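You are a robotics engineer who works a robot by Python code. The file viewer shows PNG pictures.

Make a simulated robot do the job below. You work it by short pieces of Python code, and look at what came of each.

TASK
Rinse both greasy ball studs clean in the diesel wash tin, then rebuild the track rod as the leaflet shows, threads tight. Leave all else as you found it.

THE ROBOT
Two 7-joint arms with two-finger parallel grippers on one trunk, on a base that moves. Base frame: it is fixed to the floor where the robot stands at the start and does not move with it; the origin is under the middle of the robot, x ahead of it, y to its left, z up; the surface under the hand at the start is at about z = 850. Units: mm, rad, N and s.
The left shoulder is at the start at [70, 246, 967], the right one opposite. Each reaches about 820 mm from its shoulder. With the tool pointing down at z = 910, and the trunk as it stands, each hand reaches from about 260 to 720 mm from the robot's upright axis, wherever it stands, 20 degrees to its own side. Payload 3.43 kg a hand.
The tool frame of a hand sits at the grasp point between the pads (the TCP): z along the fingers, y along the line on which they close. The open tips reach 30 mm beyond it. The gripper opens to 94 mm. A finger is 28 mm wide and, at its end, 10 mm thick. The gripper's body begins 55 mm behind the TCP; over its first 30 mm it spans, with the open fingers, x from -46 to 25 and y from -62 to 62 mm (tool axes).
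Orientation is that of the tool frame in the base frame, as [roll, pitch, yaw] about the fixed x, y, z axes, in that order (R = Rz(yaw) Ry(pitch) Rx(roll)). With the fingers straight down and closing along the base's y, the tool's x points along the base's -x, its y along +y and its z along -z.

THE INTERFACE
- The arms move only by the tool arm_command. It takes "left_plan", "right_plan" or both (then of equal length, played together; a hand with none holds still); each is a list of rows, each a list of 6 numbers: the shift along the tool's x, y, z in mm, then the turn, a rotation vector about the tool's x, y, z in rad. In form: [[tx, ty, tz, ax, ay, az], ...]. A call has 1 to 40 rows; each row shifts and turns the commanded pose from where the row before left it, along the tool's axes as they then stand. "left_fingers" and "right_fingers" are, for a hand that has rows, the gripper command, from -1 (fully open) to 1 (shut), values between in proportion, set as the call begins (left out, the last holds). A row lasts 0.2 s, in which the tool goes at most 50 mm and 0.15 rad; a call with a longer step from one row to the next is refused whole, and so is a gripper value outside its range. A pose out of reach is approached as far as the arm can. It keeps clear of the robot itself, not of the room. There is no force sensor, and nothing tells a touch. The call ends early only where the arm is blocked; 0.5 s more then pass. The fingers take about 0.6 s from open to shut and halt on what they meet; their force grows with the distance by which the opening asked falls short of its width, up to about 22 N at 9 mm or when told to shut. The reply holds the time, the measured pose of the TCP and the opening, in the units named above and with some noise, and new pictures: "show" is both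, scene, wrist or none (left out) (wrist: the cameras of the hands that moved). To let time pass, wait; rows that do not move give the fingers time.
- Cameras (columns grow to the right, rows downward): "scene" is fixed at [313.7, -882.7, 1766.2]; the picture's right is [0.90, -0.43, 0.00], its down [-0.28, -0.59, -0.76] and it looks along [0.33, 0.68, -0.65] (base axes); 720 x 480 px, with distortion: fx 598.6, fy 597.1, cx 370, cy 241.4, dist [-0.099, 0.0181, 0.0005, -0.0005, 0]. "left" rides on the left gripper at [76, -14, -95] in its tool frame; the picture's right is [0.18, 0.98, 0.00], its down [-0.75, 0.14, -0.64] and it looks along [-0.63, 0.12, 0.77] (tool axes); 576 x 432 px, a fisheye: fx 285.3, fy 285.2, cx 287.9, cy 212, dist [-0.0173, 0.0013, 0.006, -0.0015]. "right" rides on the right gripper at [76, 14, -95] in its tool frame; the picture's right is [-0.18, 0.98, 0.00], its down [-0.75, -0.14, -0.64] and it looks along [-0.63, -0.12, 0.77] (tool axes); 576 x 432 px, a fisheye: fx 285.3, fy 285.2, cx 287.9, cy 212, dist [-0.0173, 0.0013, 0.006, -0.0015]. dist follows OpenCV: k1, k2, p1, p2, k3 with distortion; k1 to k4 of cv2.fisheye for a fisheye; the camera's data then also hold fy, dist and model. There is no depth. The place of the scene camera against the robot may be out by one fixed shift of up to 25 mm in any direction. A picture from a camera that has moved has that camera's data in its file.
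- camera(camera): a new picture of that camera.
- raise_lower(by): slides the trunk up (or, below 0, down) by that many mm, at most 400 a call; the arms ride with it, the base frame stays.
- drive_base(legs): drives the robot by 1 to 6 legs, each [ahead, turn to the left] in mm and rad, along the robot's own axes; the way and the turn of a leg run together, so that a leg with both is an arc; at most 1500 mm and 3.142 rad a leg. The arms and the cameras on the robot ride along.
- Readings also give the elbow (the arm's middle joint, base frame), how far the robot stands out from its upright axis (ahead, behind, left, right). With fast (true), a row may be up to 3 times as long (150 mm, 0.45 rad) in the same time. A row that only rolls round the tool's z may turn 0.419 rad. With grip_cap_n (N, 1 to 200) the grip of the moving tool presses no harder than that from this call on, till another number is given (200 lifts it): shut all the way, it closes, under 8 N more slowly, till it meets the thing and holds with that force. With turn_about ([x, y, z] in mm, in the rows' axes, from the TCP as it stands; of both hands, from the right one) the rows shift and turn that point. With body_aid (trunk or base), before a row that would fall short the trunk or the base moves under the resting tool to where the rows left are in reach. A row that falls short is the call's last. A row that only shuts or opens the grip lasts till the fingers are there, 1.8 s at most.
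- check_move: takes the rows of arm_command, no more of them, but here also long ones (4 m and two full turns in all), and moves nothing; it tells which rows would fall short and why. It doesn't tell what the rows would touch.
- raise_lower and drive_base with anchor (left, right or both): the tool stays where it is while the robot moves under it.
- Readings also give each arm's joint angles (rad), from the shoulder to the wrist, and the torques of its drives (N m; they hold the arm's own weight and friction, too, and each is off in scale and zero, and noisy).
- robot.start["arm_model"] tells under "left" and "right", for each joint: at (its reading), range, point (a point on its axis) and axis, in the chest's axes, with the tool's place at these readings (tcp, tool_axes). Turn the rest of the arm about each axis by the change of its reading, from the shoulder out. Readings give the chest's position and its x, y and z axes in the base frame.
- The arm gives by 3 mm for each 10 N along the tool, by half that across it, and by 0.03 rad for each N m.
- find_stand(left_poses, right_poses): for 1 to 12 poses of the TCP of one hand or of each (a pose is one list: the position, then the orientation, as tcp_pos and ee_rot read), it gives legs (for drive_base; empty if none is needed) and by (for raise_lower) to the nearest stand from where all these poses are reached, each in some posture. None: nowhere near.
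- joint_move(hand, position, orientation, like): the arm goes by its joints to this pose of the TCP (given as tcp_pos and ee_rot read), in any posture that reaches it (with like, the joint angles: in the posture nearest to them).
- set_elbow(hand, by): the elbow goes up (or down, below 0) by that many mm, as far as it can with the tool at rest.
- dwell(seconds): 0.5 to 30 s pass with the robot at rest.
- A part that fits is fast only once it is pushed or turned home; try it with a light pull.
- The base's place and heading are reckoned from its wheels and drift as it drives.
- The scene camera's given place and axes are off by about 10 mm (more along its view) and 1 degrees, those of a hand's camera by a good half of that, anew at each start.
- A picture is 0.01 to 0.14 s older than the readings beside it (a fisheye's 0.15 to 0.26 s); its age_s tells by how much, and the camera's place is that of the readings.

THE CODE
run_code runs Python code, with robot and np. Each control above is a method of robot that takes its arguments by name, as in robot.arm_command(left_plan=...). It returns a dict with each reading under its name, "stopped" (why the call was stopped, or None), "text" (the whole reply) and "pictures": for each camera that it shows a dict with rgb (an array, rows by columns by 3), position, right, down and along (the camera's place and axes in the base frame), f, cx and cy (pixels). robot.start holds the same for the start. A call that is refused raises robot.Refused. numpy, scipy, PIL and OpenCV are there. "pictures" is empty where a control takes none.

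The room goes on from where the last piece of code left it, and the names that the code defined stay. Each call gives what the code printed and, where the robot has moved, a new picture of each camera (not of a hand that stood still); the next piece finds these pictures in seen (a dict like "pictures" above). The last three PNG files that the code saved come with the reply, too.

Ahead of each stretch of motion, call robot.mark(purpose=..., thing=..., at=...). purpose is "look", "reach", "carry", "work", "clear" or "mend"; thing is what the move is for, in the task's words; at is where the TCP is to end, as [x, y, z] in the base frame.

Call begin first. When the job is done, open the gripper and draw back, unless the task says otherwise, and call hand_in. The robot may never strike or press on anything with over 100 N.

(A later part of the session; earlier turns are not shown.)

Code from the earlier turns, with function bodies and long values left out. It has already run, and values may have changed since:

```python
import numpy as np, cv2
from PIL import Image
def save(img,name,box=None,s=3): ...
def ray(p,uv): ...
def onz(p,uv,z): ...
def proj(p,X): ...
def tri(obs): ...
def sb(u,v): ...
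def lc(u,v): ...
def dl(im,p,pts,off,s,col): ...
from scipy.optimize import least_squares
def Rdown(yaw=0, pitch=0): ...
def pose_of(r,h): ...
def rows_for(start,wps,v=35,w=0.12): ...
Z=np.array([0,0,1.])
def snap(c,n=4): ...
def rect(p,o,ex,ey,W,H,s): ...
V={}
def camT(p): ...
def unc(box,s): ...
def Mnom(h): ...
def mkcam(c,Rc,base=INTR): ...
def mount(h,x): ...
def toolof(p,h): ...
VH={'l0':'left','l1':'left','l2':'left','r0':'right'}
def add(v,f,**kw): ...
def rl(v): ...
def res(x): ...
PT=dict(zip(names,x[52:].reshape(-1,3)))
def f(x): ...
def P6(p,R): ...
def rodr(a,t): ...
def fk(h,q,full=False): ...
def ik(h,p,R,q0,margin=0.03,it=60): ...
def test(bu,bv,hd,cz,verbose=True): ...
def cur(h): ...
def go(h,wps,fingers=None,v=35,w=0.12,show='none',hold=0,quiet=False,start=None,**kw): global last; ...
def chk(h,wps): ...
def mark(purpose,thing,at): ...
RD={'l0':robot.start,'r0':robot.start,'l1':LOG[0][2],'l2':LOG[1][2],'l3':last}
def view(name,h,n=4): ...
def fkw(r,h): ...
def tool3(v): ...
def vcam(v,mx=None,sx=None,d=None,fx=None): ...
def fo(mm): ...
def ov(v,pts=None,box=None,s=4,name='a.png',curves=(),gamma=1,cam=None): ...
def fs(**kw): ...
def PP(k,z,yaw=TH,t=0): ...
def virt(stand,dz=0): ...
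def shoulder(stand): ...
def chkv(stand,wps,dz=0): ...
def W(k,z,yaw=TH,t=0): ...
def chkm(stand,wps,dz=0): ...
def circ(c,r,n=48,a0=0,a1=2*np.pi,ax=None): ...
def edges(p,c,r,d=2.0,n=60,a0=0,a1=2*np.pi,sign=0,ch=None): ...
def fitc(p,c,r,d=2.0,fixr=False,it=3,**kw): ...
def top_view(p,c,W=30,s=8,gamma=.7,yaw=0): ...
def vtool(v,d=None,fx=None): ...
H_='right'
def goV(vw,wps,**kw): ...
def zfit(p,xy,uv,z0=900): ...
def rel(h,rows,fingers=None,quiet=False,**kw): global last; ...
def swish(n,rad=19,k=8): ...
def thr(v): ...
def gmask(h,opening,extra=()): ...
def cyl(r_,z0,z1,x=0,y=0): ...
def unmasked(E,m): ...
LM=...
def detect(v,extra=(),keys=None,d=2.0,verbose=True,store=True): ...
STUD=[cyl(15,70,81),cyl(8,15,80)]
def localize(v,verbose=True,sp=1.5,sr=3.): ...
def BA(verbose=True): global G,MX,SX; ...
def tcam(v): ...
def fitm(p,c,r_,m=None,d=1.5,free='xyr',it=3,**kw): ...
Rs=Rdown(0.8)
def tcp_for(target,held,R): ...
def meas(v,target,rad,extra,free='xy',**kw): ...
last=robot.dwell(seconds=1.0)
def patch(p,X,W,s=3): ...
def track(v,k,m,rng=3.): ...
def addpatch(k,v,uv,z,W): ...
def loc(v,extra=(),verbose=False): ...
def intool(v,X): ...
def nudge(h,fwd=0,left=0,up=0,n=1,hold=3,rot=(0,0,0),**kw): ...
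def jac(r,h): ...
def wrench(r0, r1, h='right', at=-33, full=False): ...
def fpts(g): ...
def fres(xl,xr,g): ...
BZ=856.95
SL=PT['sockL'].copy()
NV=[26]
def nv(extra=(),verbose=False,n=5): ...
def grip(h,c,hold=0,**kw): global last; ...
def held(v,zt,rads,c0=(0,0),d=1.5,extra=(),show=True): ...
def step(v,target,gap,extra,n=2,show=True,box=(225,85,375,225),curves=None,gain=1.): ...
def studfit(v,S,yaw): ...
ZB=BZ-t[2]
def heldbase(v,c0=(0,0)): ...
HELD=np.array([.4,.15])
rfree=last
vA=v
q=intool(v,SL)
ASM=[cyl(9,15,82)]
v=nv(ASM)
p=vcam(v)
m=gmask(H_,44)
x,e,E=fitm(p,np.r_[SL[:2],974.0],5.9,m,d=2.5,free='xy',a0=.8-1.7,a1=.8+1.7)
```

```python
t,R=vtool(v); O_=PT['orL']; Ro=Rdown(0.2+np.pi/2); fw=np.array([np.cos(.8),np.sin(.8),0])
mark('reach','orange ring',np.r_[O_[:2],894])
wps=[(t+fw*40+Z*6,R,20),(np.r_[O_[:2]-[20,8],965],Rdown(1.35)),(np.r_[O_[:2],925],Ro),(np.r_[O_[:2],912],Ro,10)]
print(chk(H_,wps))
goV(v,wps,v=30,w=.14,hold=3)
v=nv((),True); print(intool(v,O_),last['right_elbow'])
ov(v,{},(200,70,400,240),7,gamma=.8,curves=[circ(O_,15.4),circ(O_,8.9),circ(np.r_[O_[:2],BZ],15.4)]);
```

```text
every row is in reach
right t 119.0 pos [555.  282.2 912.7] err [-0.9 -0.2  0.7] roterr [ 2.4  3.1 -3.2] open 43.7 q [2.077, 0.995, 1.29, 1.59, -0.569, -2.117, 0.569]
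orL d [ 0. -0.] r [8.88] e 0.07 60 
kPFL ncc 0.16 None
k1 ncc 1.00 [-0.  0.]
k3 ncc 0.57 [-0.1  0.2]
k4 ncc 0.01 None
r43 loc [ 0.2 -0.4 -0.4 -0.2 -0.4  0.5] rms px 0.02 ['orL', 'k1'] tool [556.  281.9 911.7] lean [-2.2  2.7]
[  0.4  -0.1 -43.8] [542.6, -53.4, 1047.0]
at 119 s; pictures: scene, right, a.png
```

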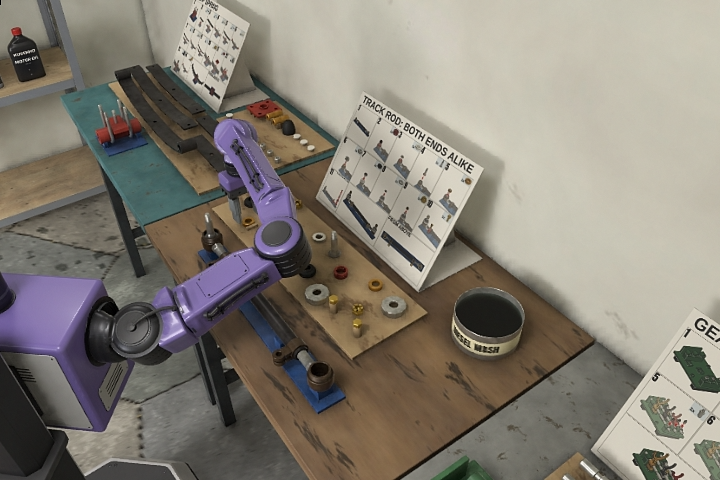

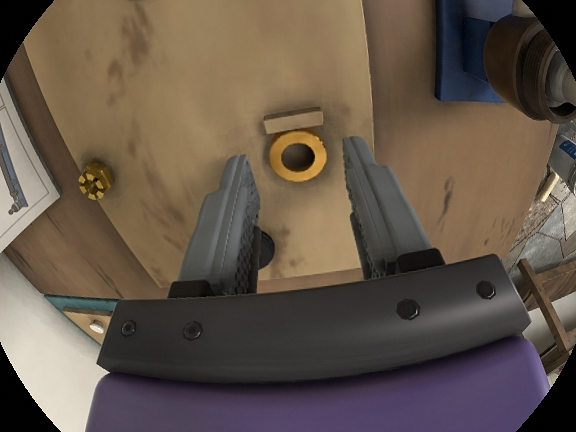

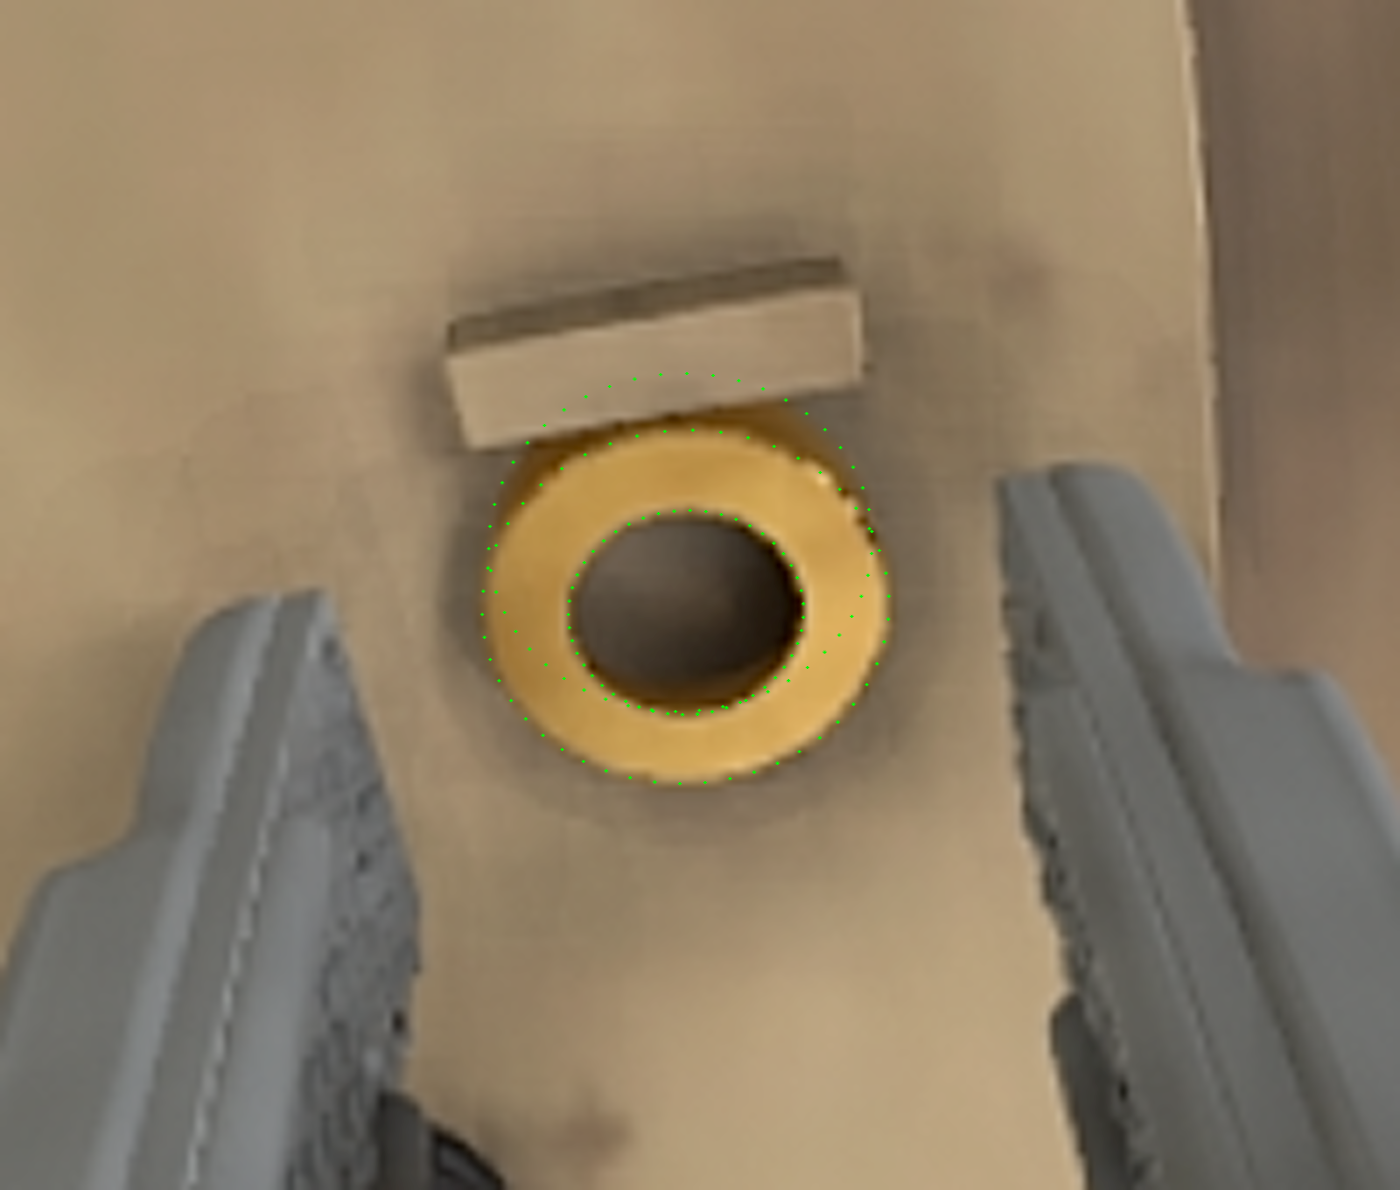

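```python
TIPC=32.2
goV(v,[(np.r_[O_[:2],894.3],Ro)],v=9,hold=2)
grip(H_,1)
del LM['orL']; RING=[cyl(15.8,25,38)]
NV[0]+=1; v='r%d'%NV[0]; V[v]=snap(H_,5); VH[v]=H_; RD[v]=last
pt=tcam(v); m=gmask(H_,last['right_opening'])
print('pose z',vtool(v)[0][2])
x,e,E=fitm(pt,[0,0,-26.5],8.88,m,free='xyz'); print(x,e,len(E))
loc(v,RING); ZT=intool(v,O_)[2]; HELD=held(v,ZT,[8.9]); ZB=ZT-10.9; print(ZT,ZB)
assert last['right_opening']>28
t,R=vtool(v); STOP=977.
pz=tcp_for(np.r_[SL[:2],STOP+7],[HELD[0],HELD[1],ZB],Rs)
wps=[(t+Z*22,R,12),(np.r_[t[:2]-[15,10],pz[2]-30],Rdown(1.45)),(pz+[40,28,10],Rdown(1.1)),(pz+Z*8,Rs),(pz,Rs,10)]
print(chk(H_,wps)); mark('carry','orange ring',np.r_[SL[:2],953])
goV(v,wps,v=32,w=.14,hold=3)
v=nv(RING+[cyl(9,38,110)]); print('socket',intool(v,SL),'stud top',intool(v,np.r_[SL[:2],STOP])); held(v,ZT,[8.9],HELD)
ov(v,{},(235,75,365,215),9,gamma=.6,curves=[circ(SL,19.0),circ(np.r_[SL[:2],977],4.5)]);
```

```text
right t 119.9 pos [555.1 283.  895.7] err [-0.8  0.6  1.4] roterr [-0.9 -5.9 -3.2] open 43.7 q [2.051, 1.002, 1.281, 1.613, -0.616, -2.072, 0.555]
open 29.7 [555.2, 283.0, 895.3] None
pose z 894.8860656364826
[ -0.8  -0.1 -26.4   8.9] 0.09435149342192783 60
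r44 loc [ 0.2 -0.1 -0.2 -0.  -0.1  0. ] rms px 0.01 ['k1'] tool [554.9 282.9 894.7] lean [ 5.  -1.6]
 held [-0.58, -0.13, -26.79, 8.91] e 0.10 60
-26.78706427740438 -37.68706427740438
every row is in reach
right t 123.8 pos [ 453.4  206.1 1021.2] err [ 1.2 -2.4 -0.5] roterr [0.4 0.4 1.6] open 29.5 q [2.705, 0.991, 0.965, 1.876, -0.119, -2.244, 1.808]
r45 loc [-0.9  0.3  0.7 -0.2 -0.7  0.5] rms px 0.18 ['washL', 'washR', 'whiteR', 'orR', 'bootL', 'bootR', 'kPFL', 'k2', 'k3', 'k4'] tool [ 453.2  206.9 1021.8] lean [ 0.1 -1. ]
socket [  -0.1    1.8 -102. ] stud top [ -0.1   1.8 -44.8]
 held [-0.56, -0.17, -26.79, 8.95] e 0.10 56
at 124 s; pictures: scene, right, a.png
```

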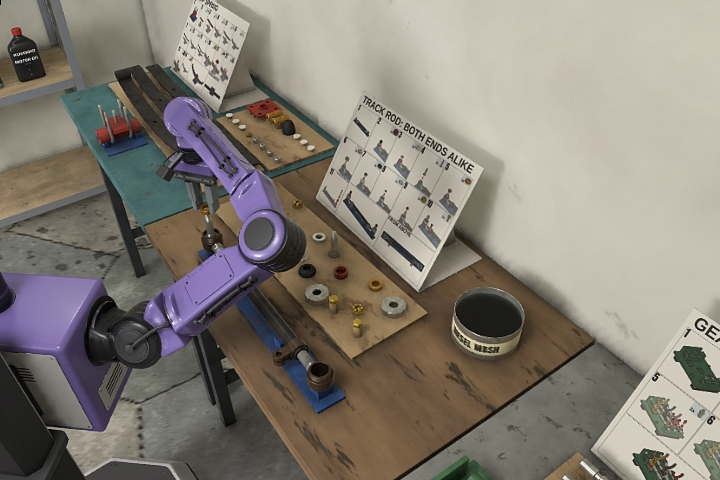

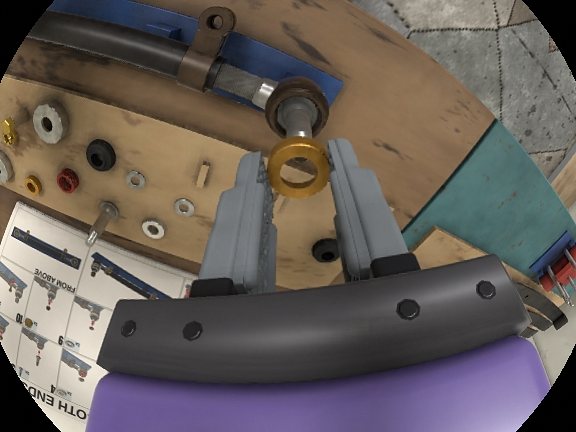

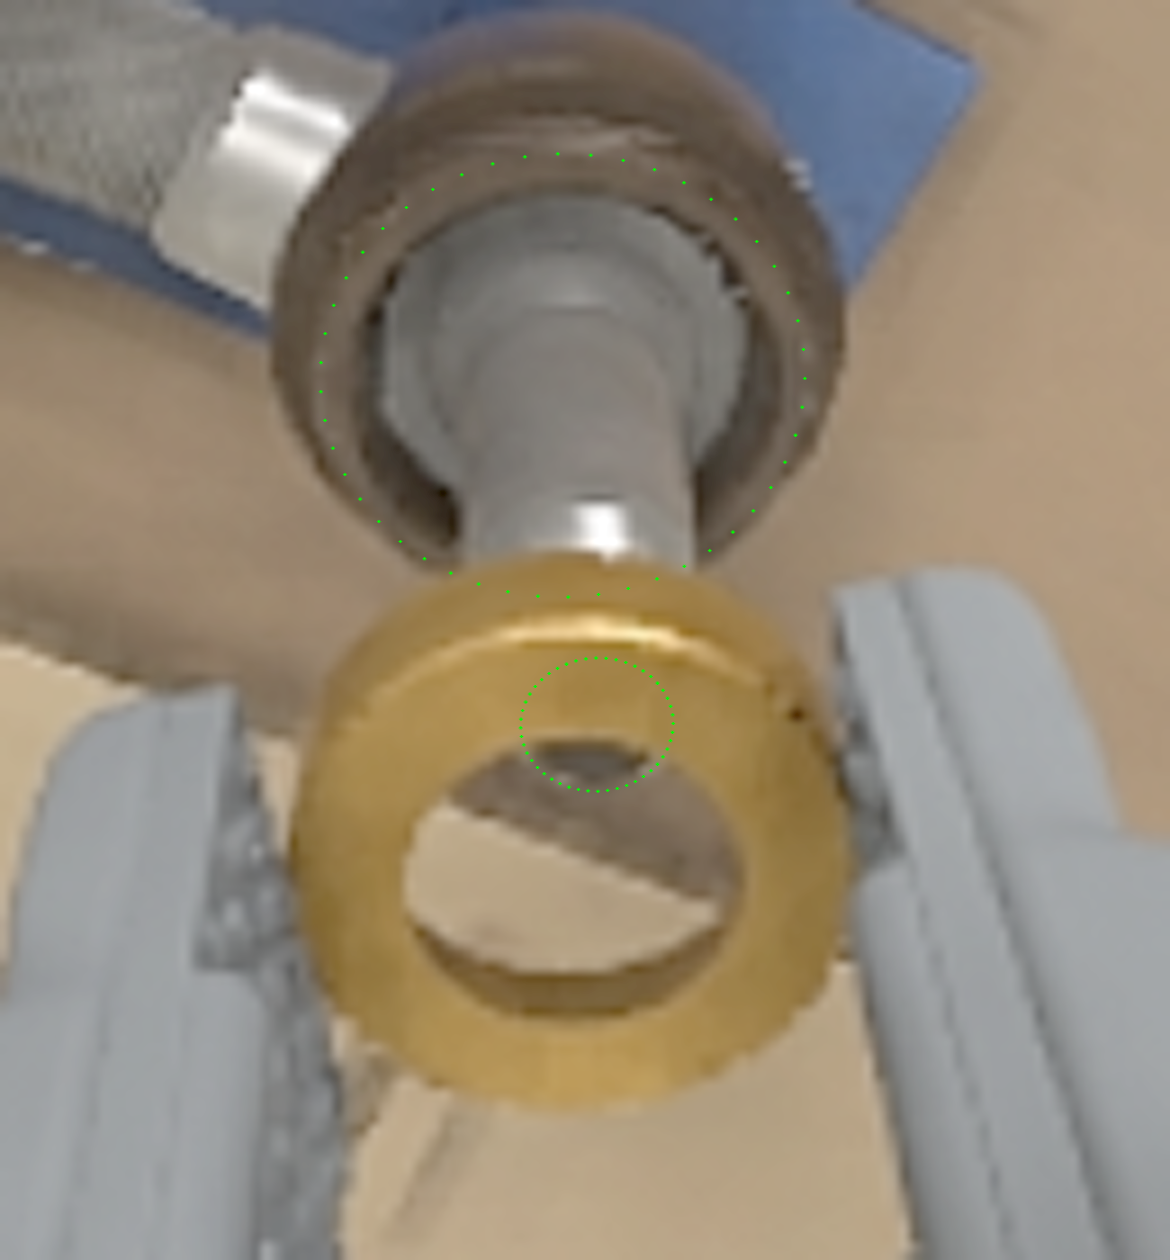

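```python
STOP=975.5; rfree=last
EX=RING+[cyl(9,-30,110)]
v,off,gap,w=step(v,np.r_[SL[:2],STOP],-12,EX,n=2,show=False)
if np.hypot(*off)<2 and abs(w[2])<3:
    q=intool(v,SL); dz=ZB-q[2]-3
    rel(H_,[[-off[0],off[1],3,0,0,0]]+[[0,0,(dz-3)/4,0,0,0]]*4+[[0]*6]*3)
    wrench(rfree,last,at=ZB); v=nv(EX); q=intool(v,SL); print(q[:2]-HELD,'gap',ZB-q[2])
ov(v,{},(225,85,375,235),9,gamma=.6,curves=[circ(SL,19.0),circ(SL,16.0)]);
```

```text
F [3.0, 1.4, -1.1] M [-0.06, 0.39, 0.08] res [-0.52, 0.13, 0.26, -0.04, 0.01, -0.03, 0.01]
r46 loc [-0.6  0.4  0.1 -0.3  0.7  0.2] rms px 0.16 ['washL', 'washR', 'orR', 'bootR', 'clampL', 'kPFL', 'k2', 'k3', 'k4'] tool [ 452.1  210.2 1000.5] lean [-0.  -1.4]
  offset fwd,left [-1.17, -1.25] gap -12.7
t 126.5 pos [451.2, 207.1, 960.3] rot [3.141, 0.0, -2.34] open 29.5 q7 1.773 tau [13.57, -2.84, 7.8, -3.52, 0.06, -0.1, 0.0]
F [4.2, 0.5, 0.3] M [-0.03, 0.87, 0.05] res [0.11, -0.16, -0.1, -0.08, 0.02, 0.0, -0.0]
r47 loc [ 0.5  0.5  0.1  0.4  0.4 -0.1] rms px 0.17 ['washL', 'washR', 'whiteR', 'redR', 'bootR', 'clampL', 'kPFL', 'k2', 'k3', 'k4'] tool [452.3 208.  960.2] lean [-1.1 -0.2]
[0.3 0.5] gap 2.7611309180202355
at 127 s; pictures: scene, right, a.png
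```

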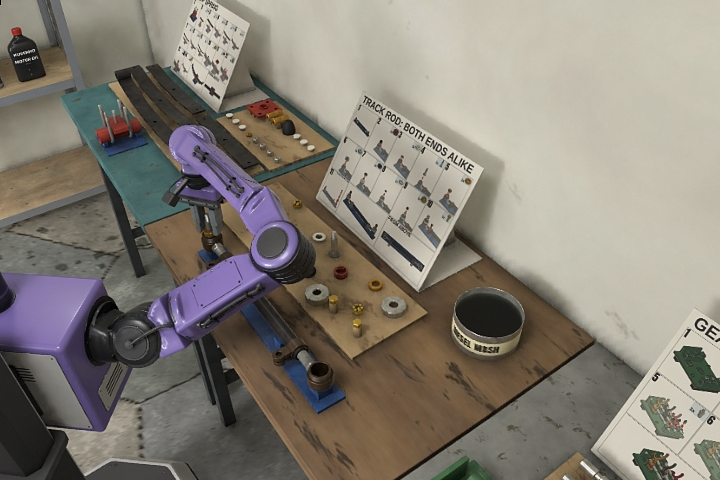

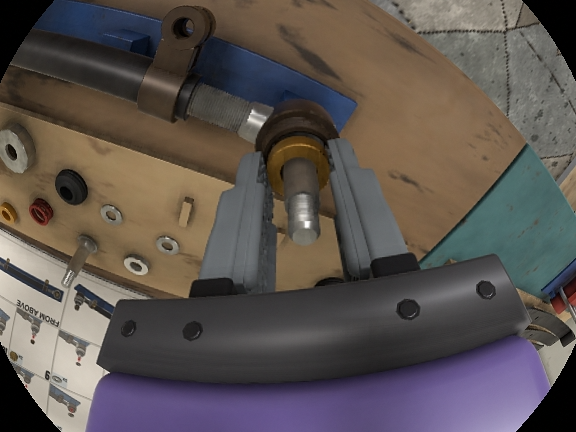

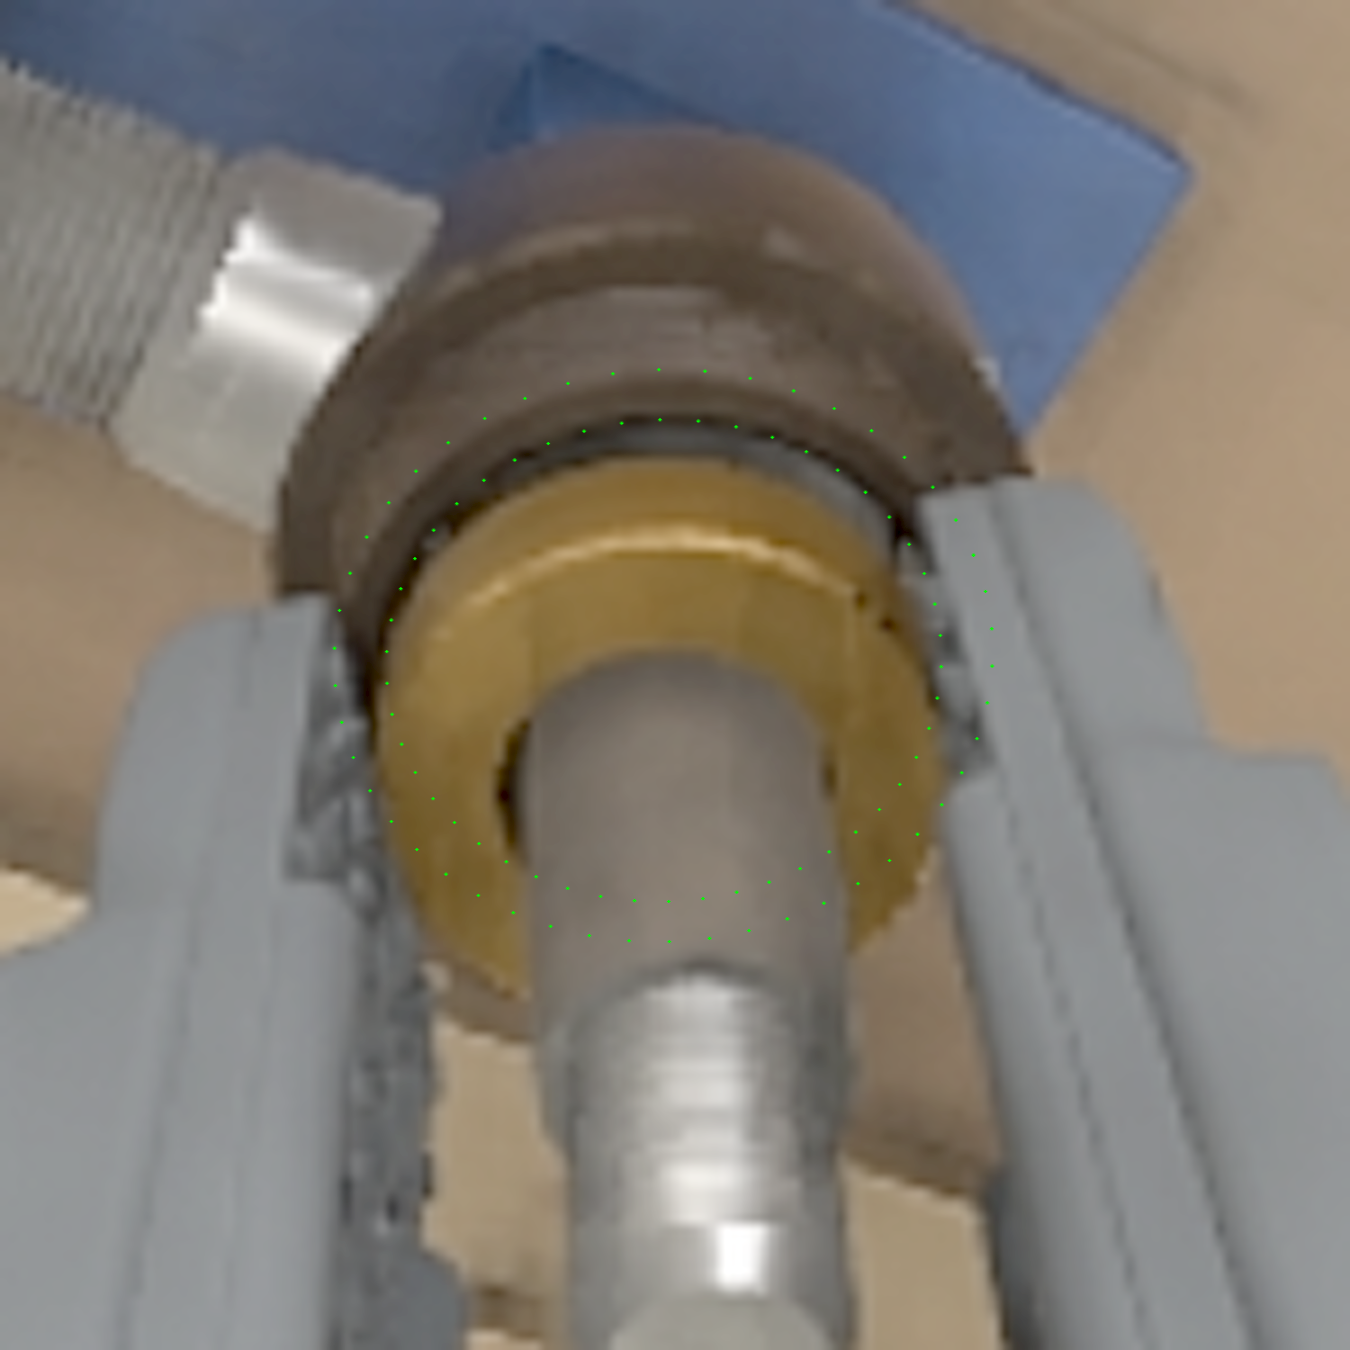

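```python
rfree=last
rel(H_,[[-.3,.5,0.8,0,0,0]]+[[0,0,2.3,0,0,0]]*3+[[0]*6]*3)
wrench(rfree,last,at=ZB); v=nv(EX); q=intool(v,SL); print(q[:2]-HELD,'gap',ZB-q[2])
ov(v,{},(225,85,375,235),9,gamma=.6,curves=[circ(SL,19.0)]);
```

```text
t 128.0 pos [452.1, 207.9, 953.9] rot [3.141, 0.0, -2.34] open 29.5 q7 1.766 tau [13.55, -2.89, 7.88, -3.61, 0.08, -0.07, -0.01]
F [-0.4, -0.3, -0.3] M [0.03, -0.08, -0.01] res [0.05, 0.0, -0.02, 0.01, -0.0, 0.0, -0.0]
r48 loc [ 0.2  0.7 -0.1 -0.3 -0.3  1.4] rms px 0.09 ['washL', 'redR', 'bootR', 'clampL', 'kPFL', 'k2', 'k3'] tool [452.4 208.1 952.8] lean [ 0.1 -0.5]
[0.1 0.5] gap -4.591224756679992
at 128 s; pictures: scene, right, a.png
```

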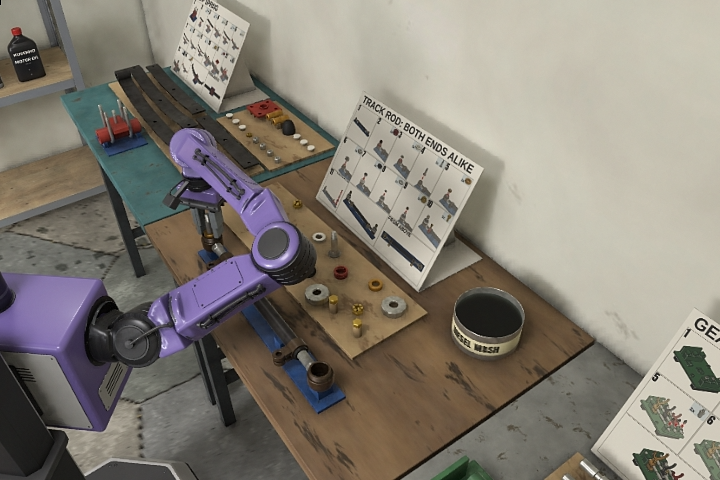

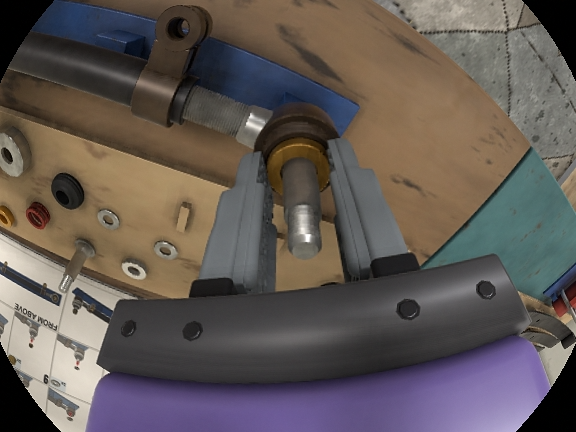

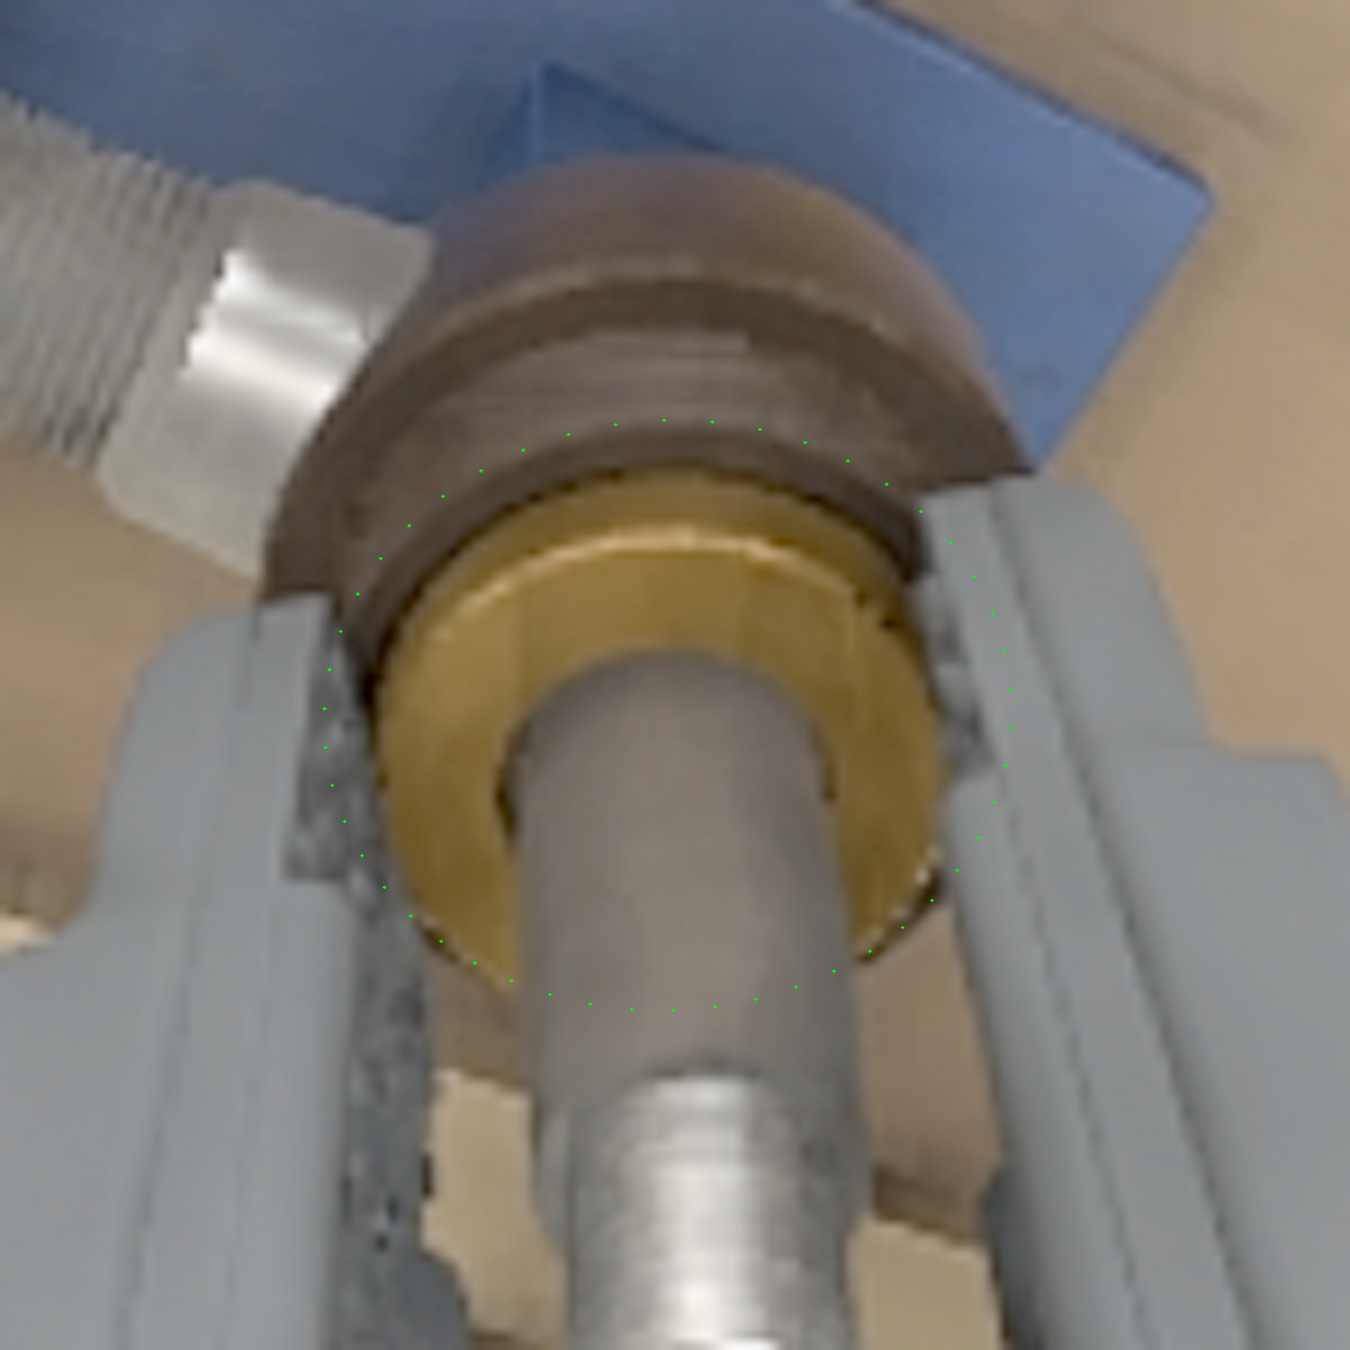

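```python
mark('clear','orange ring',[452,208,953])
grip(H_,fo(62),hold=2)
v=nv(EX); p=vcam(v); m=gmask(H_,62,[cyl(8.5,-30,33)])
x,e,E=fitm(p,np.r_[SL[:2],921],15.2,m,d=3,free='z',ch=(1,.5,-1.5),sign=-1); print(x,e,len(E))
ov(v,{},(225,85,375,235),9,gamma=.6,curves=[circ(SL,19.0),circ(x[:3],15.2)]);
p=vcam('r38'); print(fitm(p,PT['capL'],9.3,None,d=1.5)[:2],fitm(p,PT['capL'],24,None,d=2.5)[:2])
ov('r38',{},(0,100,70,170),12,gamma=.7,name='b.png');
```

```text
open 62.4 [452.1, 208.0, 953.8] None
r49 loc [ 0.2  0.7 -0.3 -1.6  0.7  0.7] rms px 0.11 ['washR', 'whiteR', 'redR', 'bootR', 'clampL', 'kPFL', 'k2', 'k3'] tool [452.6 208.3 952.6] lean [-1.1 -1.7]
[451.9 208.  922.6  15.2] 0.2495376087291623 46
(array([610.4, -21.5, 872.6,   9.5]), np.float64(0.1863813263684717)) (array([609.8, -20.8, 872.6,  25.1]), np.float64(0.22669357836547555))
at 129 s; pictures: scene, right, a.png, b.png
```

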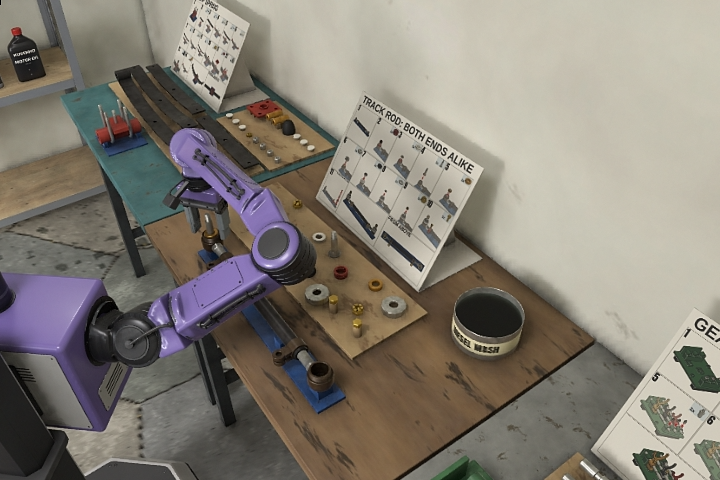

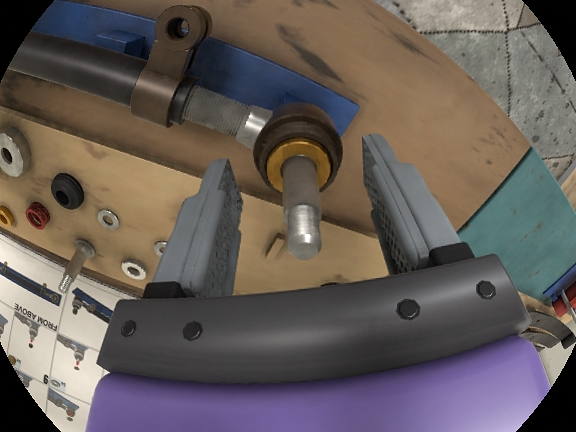

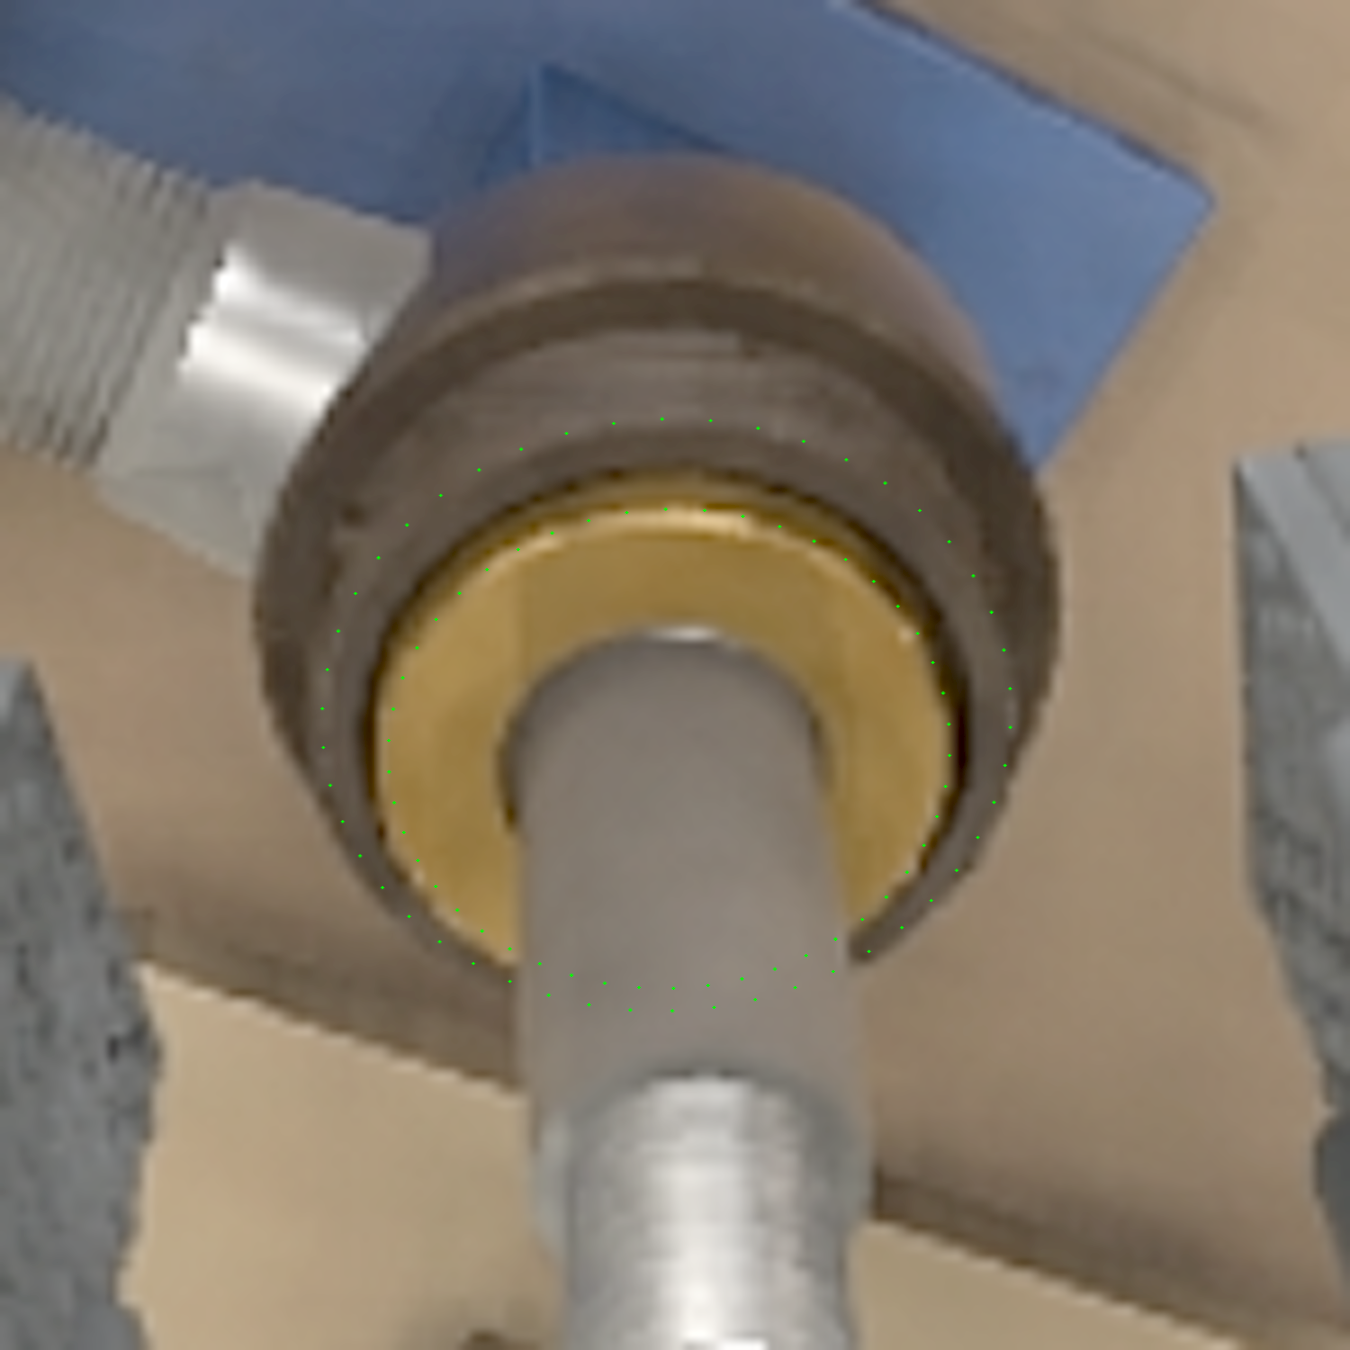

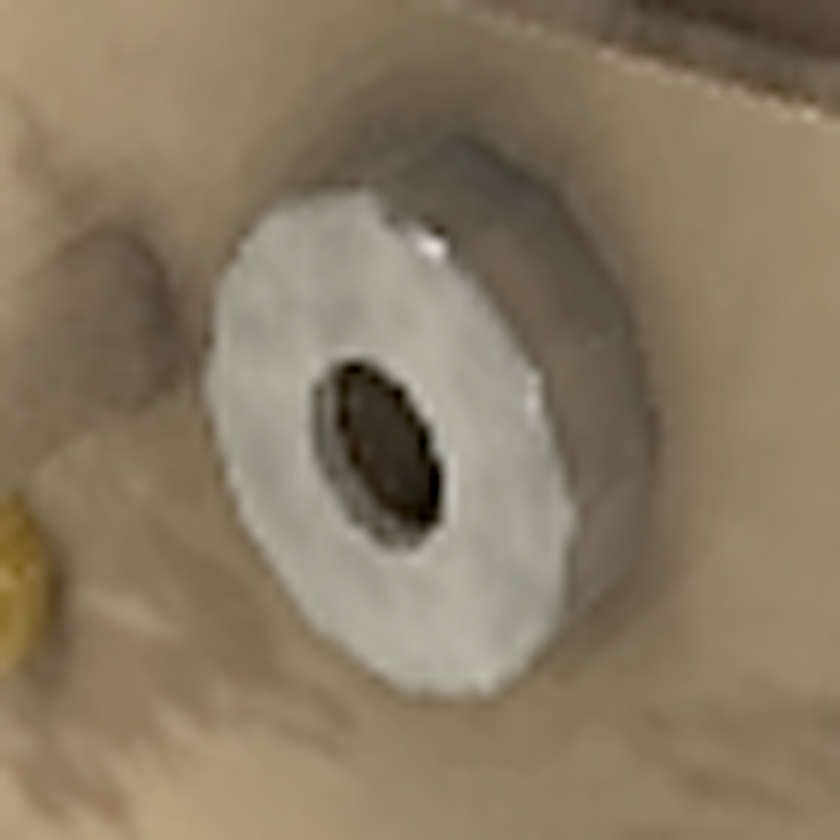

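```python
t,R=vtool(v); C_=PT['capL']; Rc_=Rdown(2.2)
LM['capL']=[9.45]; LM['capR']=[9.45]
mark('reach','cap',np.r_[C_[:2],892])
wps=[(t+Z*62,R,22),(np.array([520,130,1012.]),Rdown(1.35)),(np.r_[C_[:2]+[-6,12],960],Rc_),(np.r_[C_[:2],935],Rc_,14)]
print(chk(H_,wps))
goV(v,wps,fingers=fo(64),v=32,w=.14,hold=3)
v=nv((),True); print(intool(v,C_),last['right_elbow'])
def polyfit(v,c,ap,n,extra=(),cam=None,d=2.,a0=0,a1=2*np.pi,**kw):
    p=cam or vcam(v); m=gmask(H_,RD[v][H_+'_opening'],extra)
    E=edges(p,c,ap*(1+1/np.cos(np.pi/n))/2,d,n=180,a0=a0,a1=a1,**kw); E=E[unmasked(E,m)]; Q=onz(p,E,c[2])[:,:2]
    def f(x):
        D=Q-x[:2]; a=(np.arctan2(D[:,1],D[:,0])-x[3]+np.pi/n)%(2*np.pi/n)-np.pi/n
        return np.hypot(D[:,0],D[:,1])*np.cos(a)-x[2]
    s=min([least_squares(f,[c[0],c[1],ap,a],loss='cauchy',f_scale=.15) for a in np.arange(6)*2*np.pi/n/6],key=lambda s:s.cost)
    s.x[3]%=2*np.pi/n; print(' poly',np.round(s.x,3).tolist(),'e %.2f'%np.median(np.abs(s.fun)),len(E)); return s.x
def poly(c,ap,n,a,k=6):
    vs=[np.array(c)+ap/np.cos(np.pi/n)*np.array([np.cos(b),np.sin(b),0]) for b in a+np.pi/n+np.arange(n+1)*2*np.pi/n]
    return np.array([vs[i]+(vs[i+1]-vs[i])*s for i in range(n) for s in np.arange(k)/k])
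x=polyfit(v,C_,24.6,12)
ov(v,{},(200,60,400,230),7,gamma=.8,curves=[poly(np.r_[x[:2],C_[2]],x[2],12,x[3],3),circ(C_,9.45)]);
```

```text
right hand would fall short: row 6, 7, 8, 9, 10, 11 (row 6: joint 1, 6 at its end (1 is at the shoulder); short by 17.0 mm and 0.087 rad; another posture of the arm reaches the last pose; with body_aid the robot looks for a place from which the rows are in reach)
!! None ['right hand out of reach, approached as far as the arm can: row 9 (row 9: joint 1, 6 at its end (1 is at the shoulder); short by 10.0 mm and 0.052 rad)']
right t 131.4 pos [ 538.9   99.9 1000.9] err [-71.9 121.7  65.9] roterr [   3.8    8.2 -650.4] open 64.3 q [2.932, 1.44, 0.829, 1.974, 0.141, -2.869, 1.367]
washR d [-0.1  0.1] r [6.39, 12.49] e 0.18 114 
whiteR d [0.1 0.1] r [8.07, 15.29] e 0.16 120 
redR d [-0.3 -0.1] r [9.69] e 0.14 40 
bootR d [ 0.3 -0.1] r [8.47] e 0.07 55 
clampL d [ 0. -0.] r [5.8, 11.67] e 0.19 97 
r50 loc [ 0.2 -0.1 -0.3 -2.1  0.1 -0.5] rms px 0.17 ['washR', 'whiteR', 'redR', 'bootR', 'clampL'] tool [ 538.8   99.3 1000.6] lean [-7.3  3.3]
[-119.8  -75.6 -127.1] [521.4, -192.6, 1021.8]
 poly [610.918, -19.557, 23.247, 0.474] e 0.11 64
at 131 s; pictures: scene, right, a.png
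```

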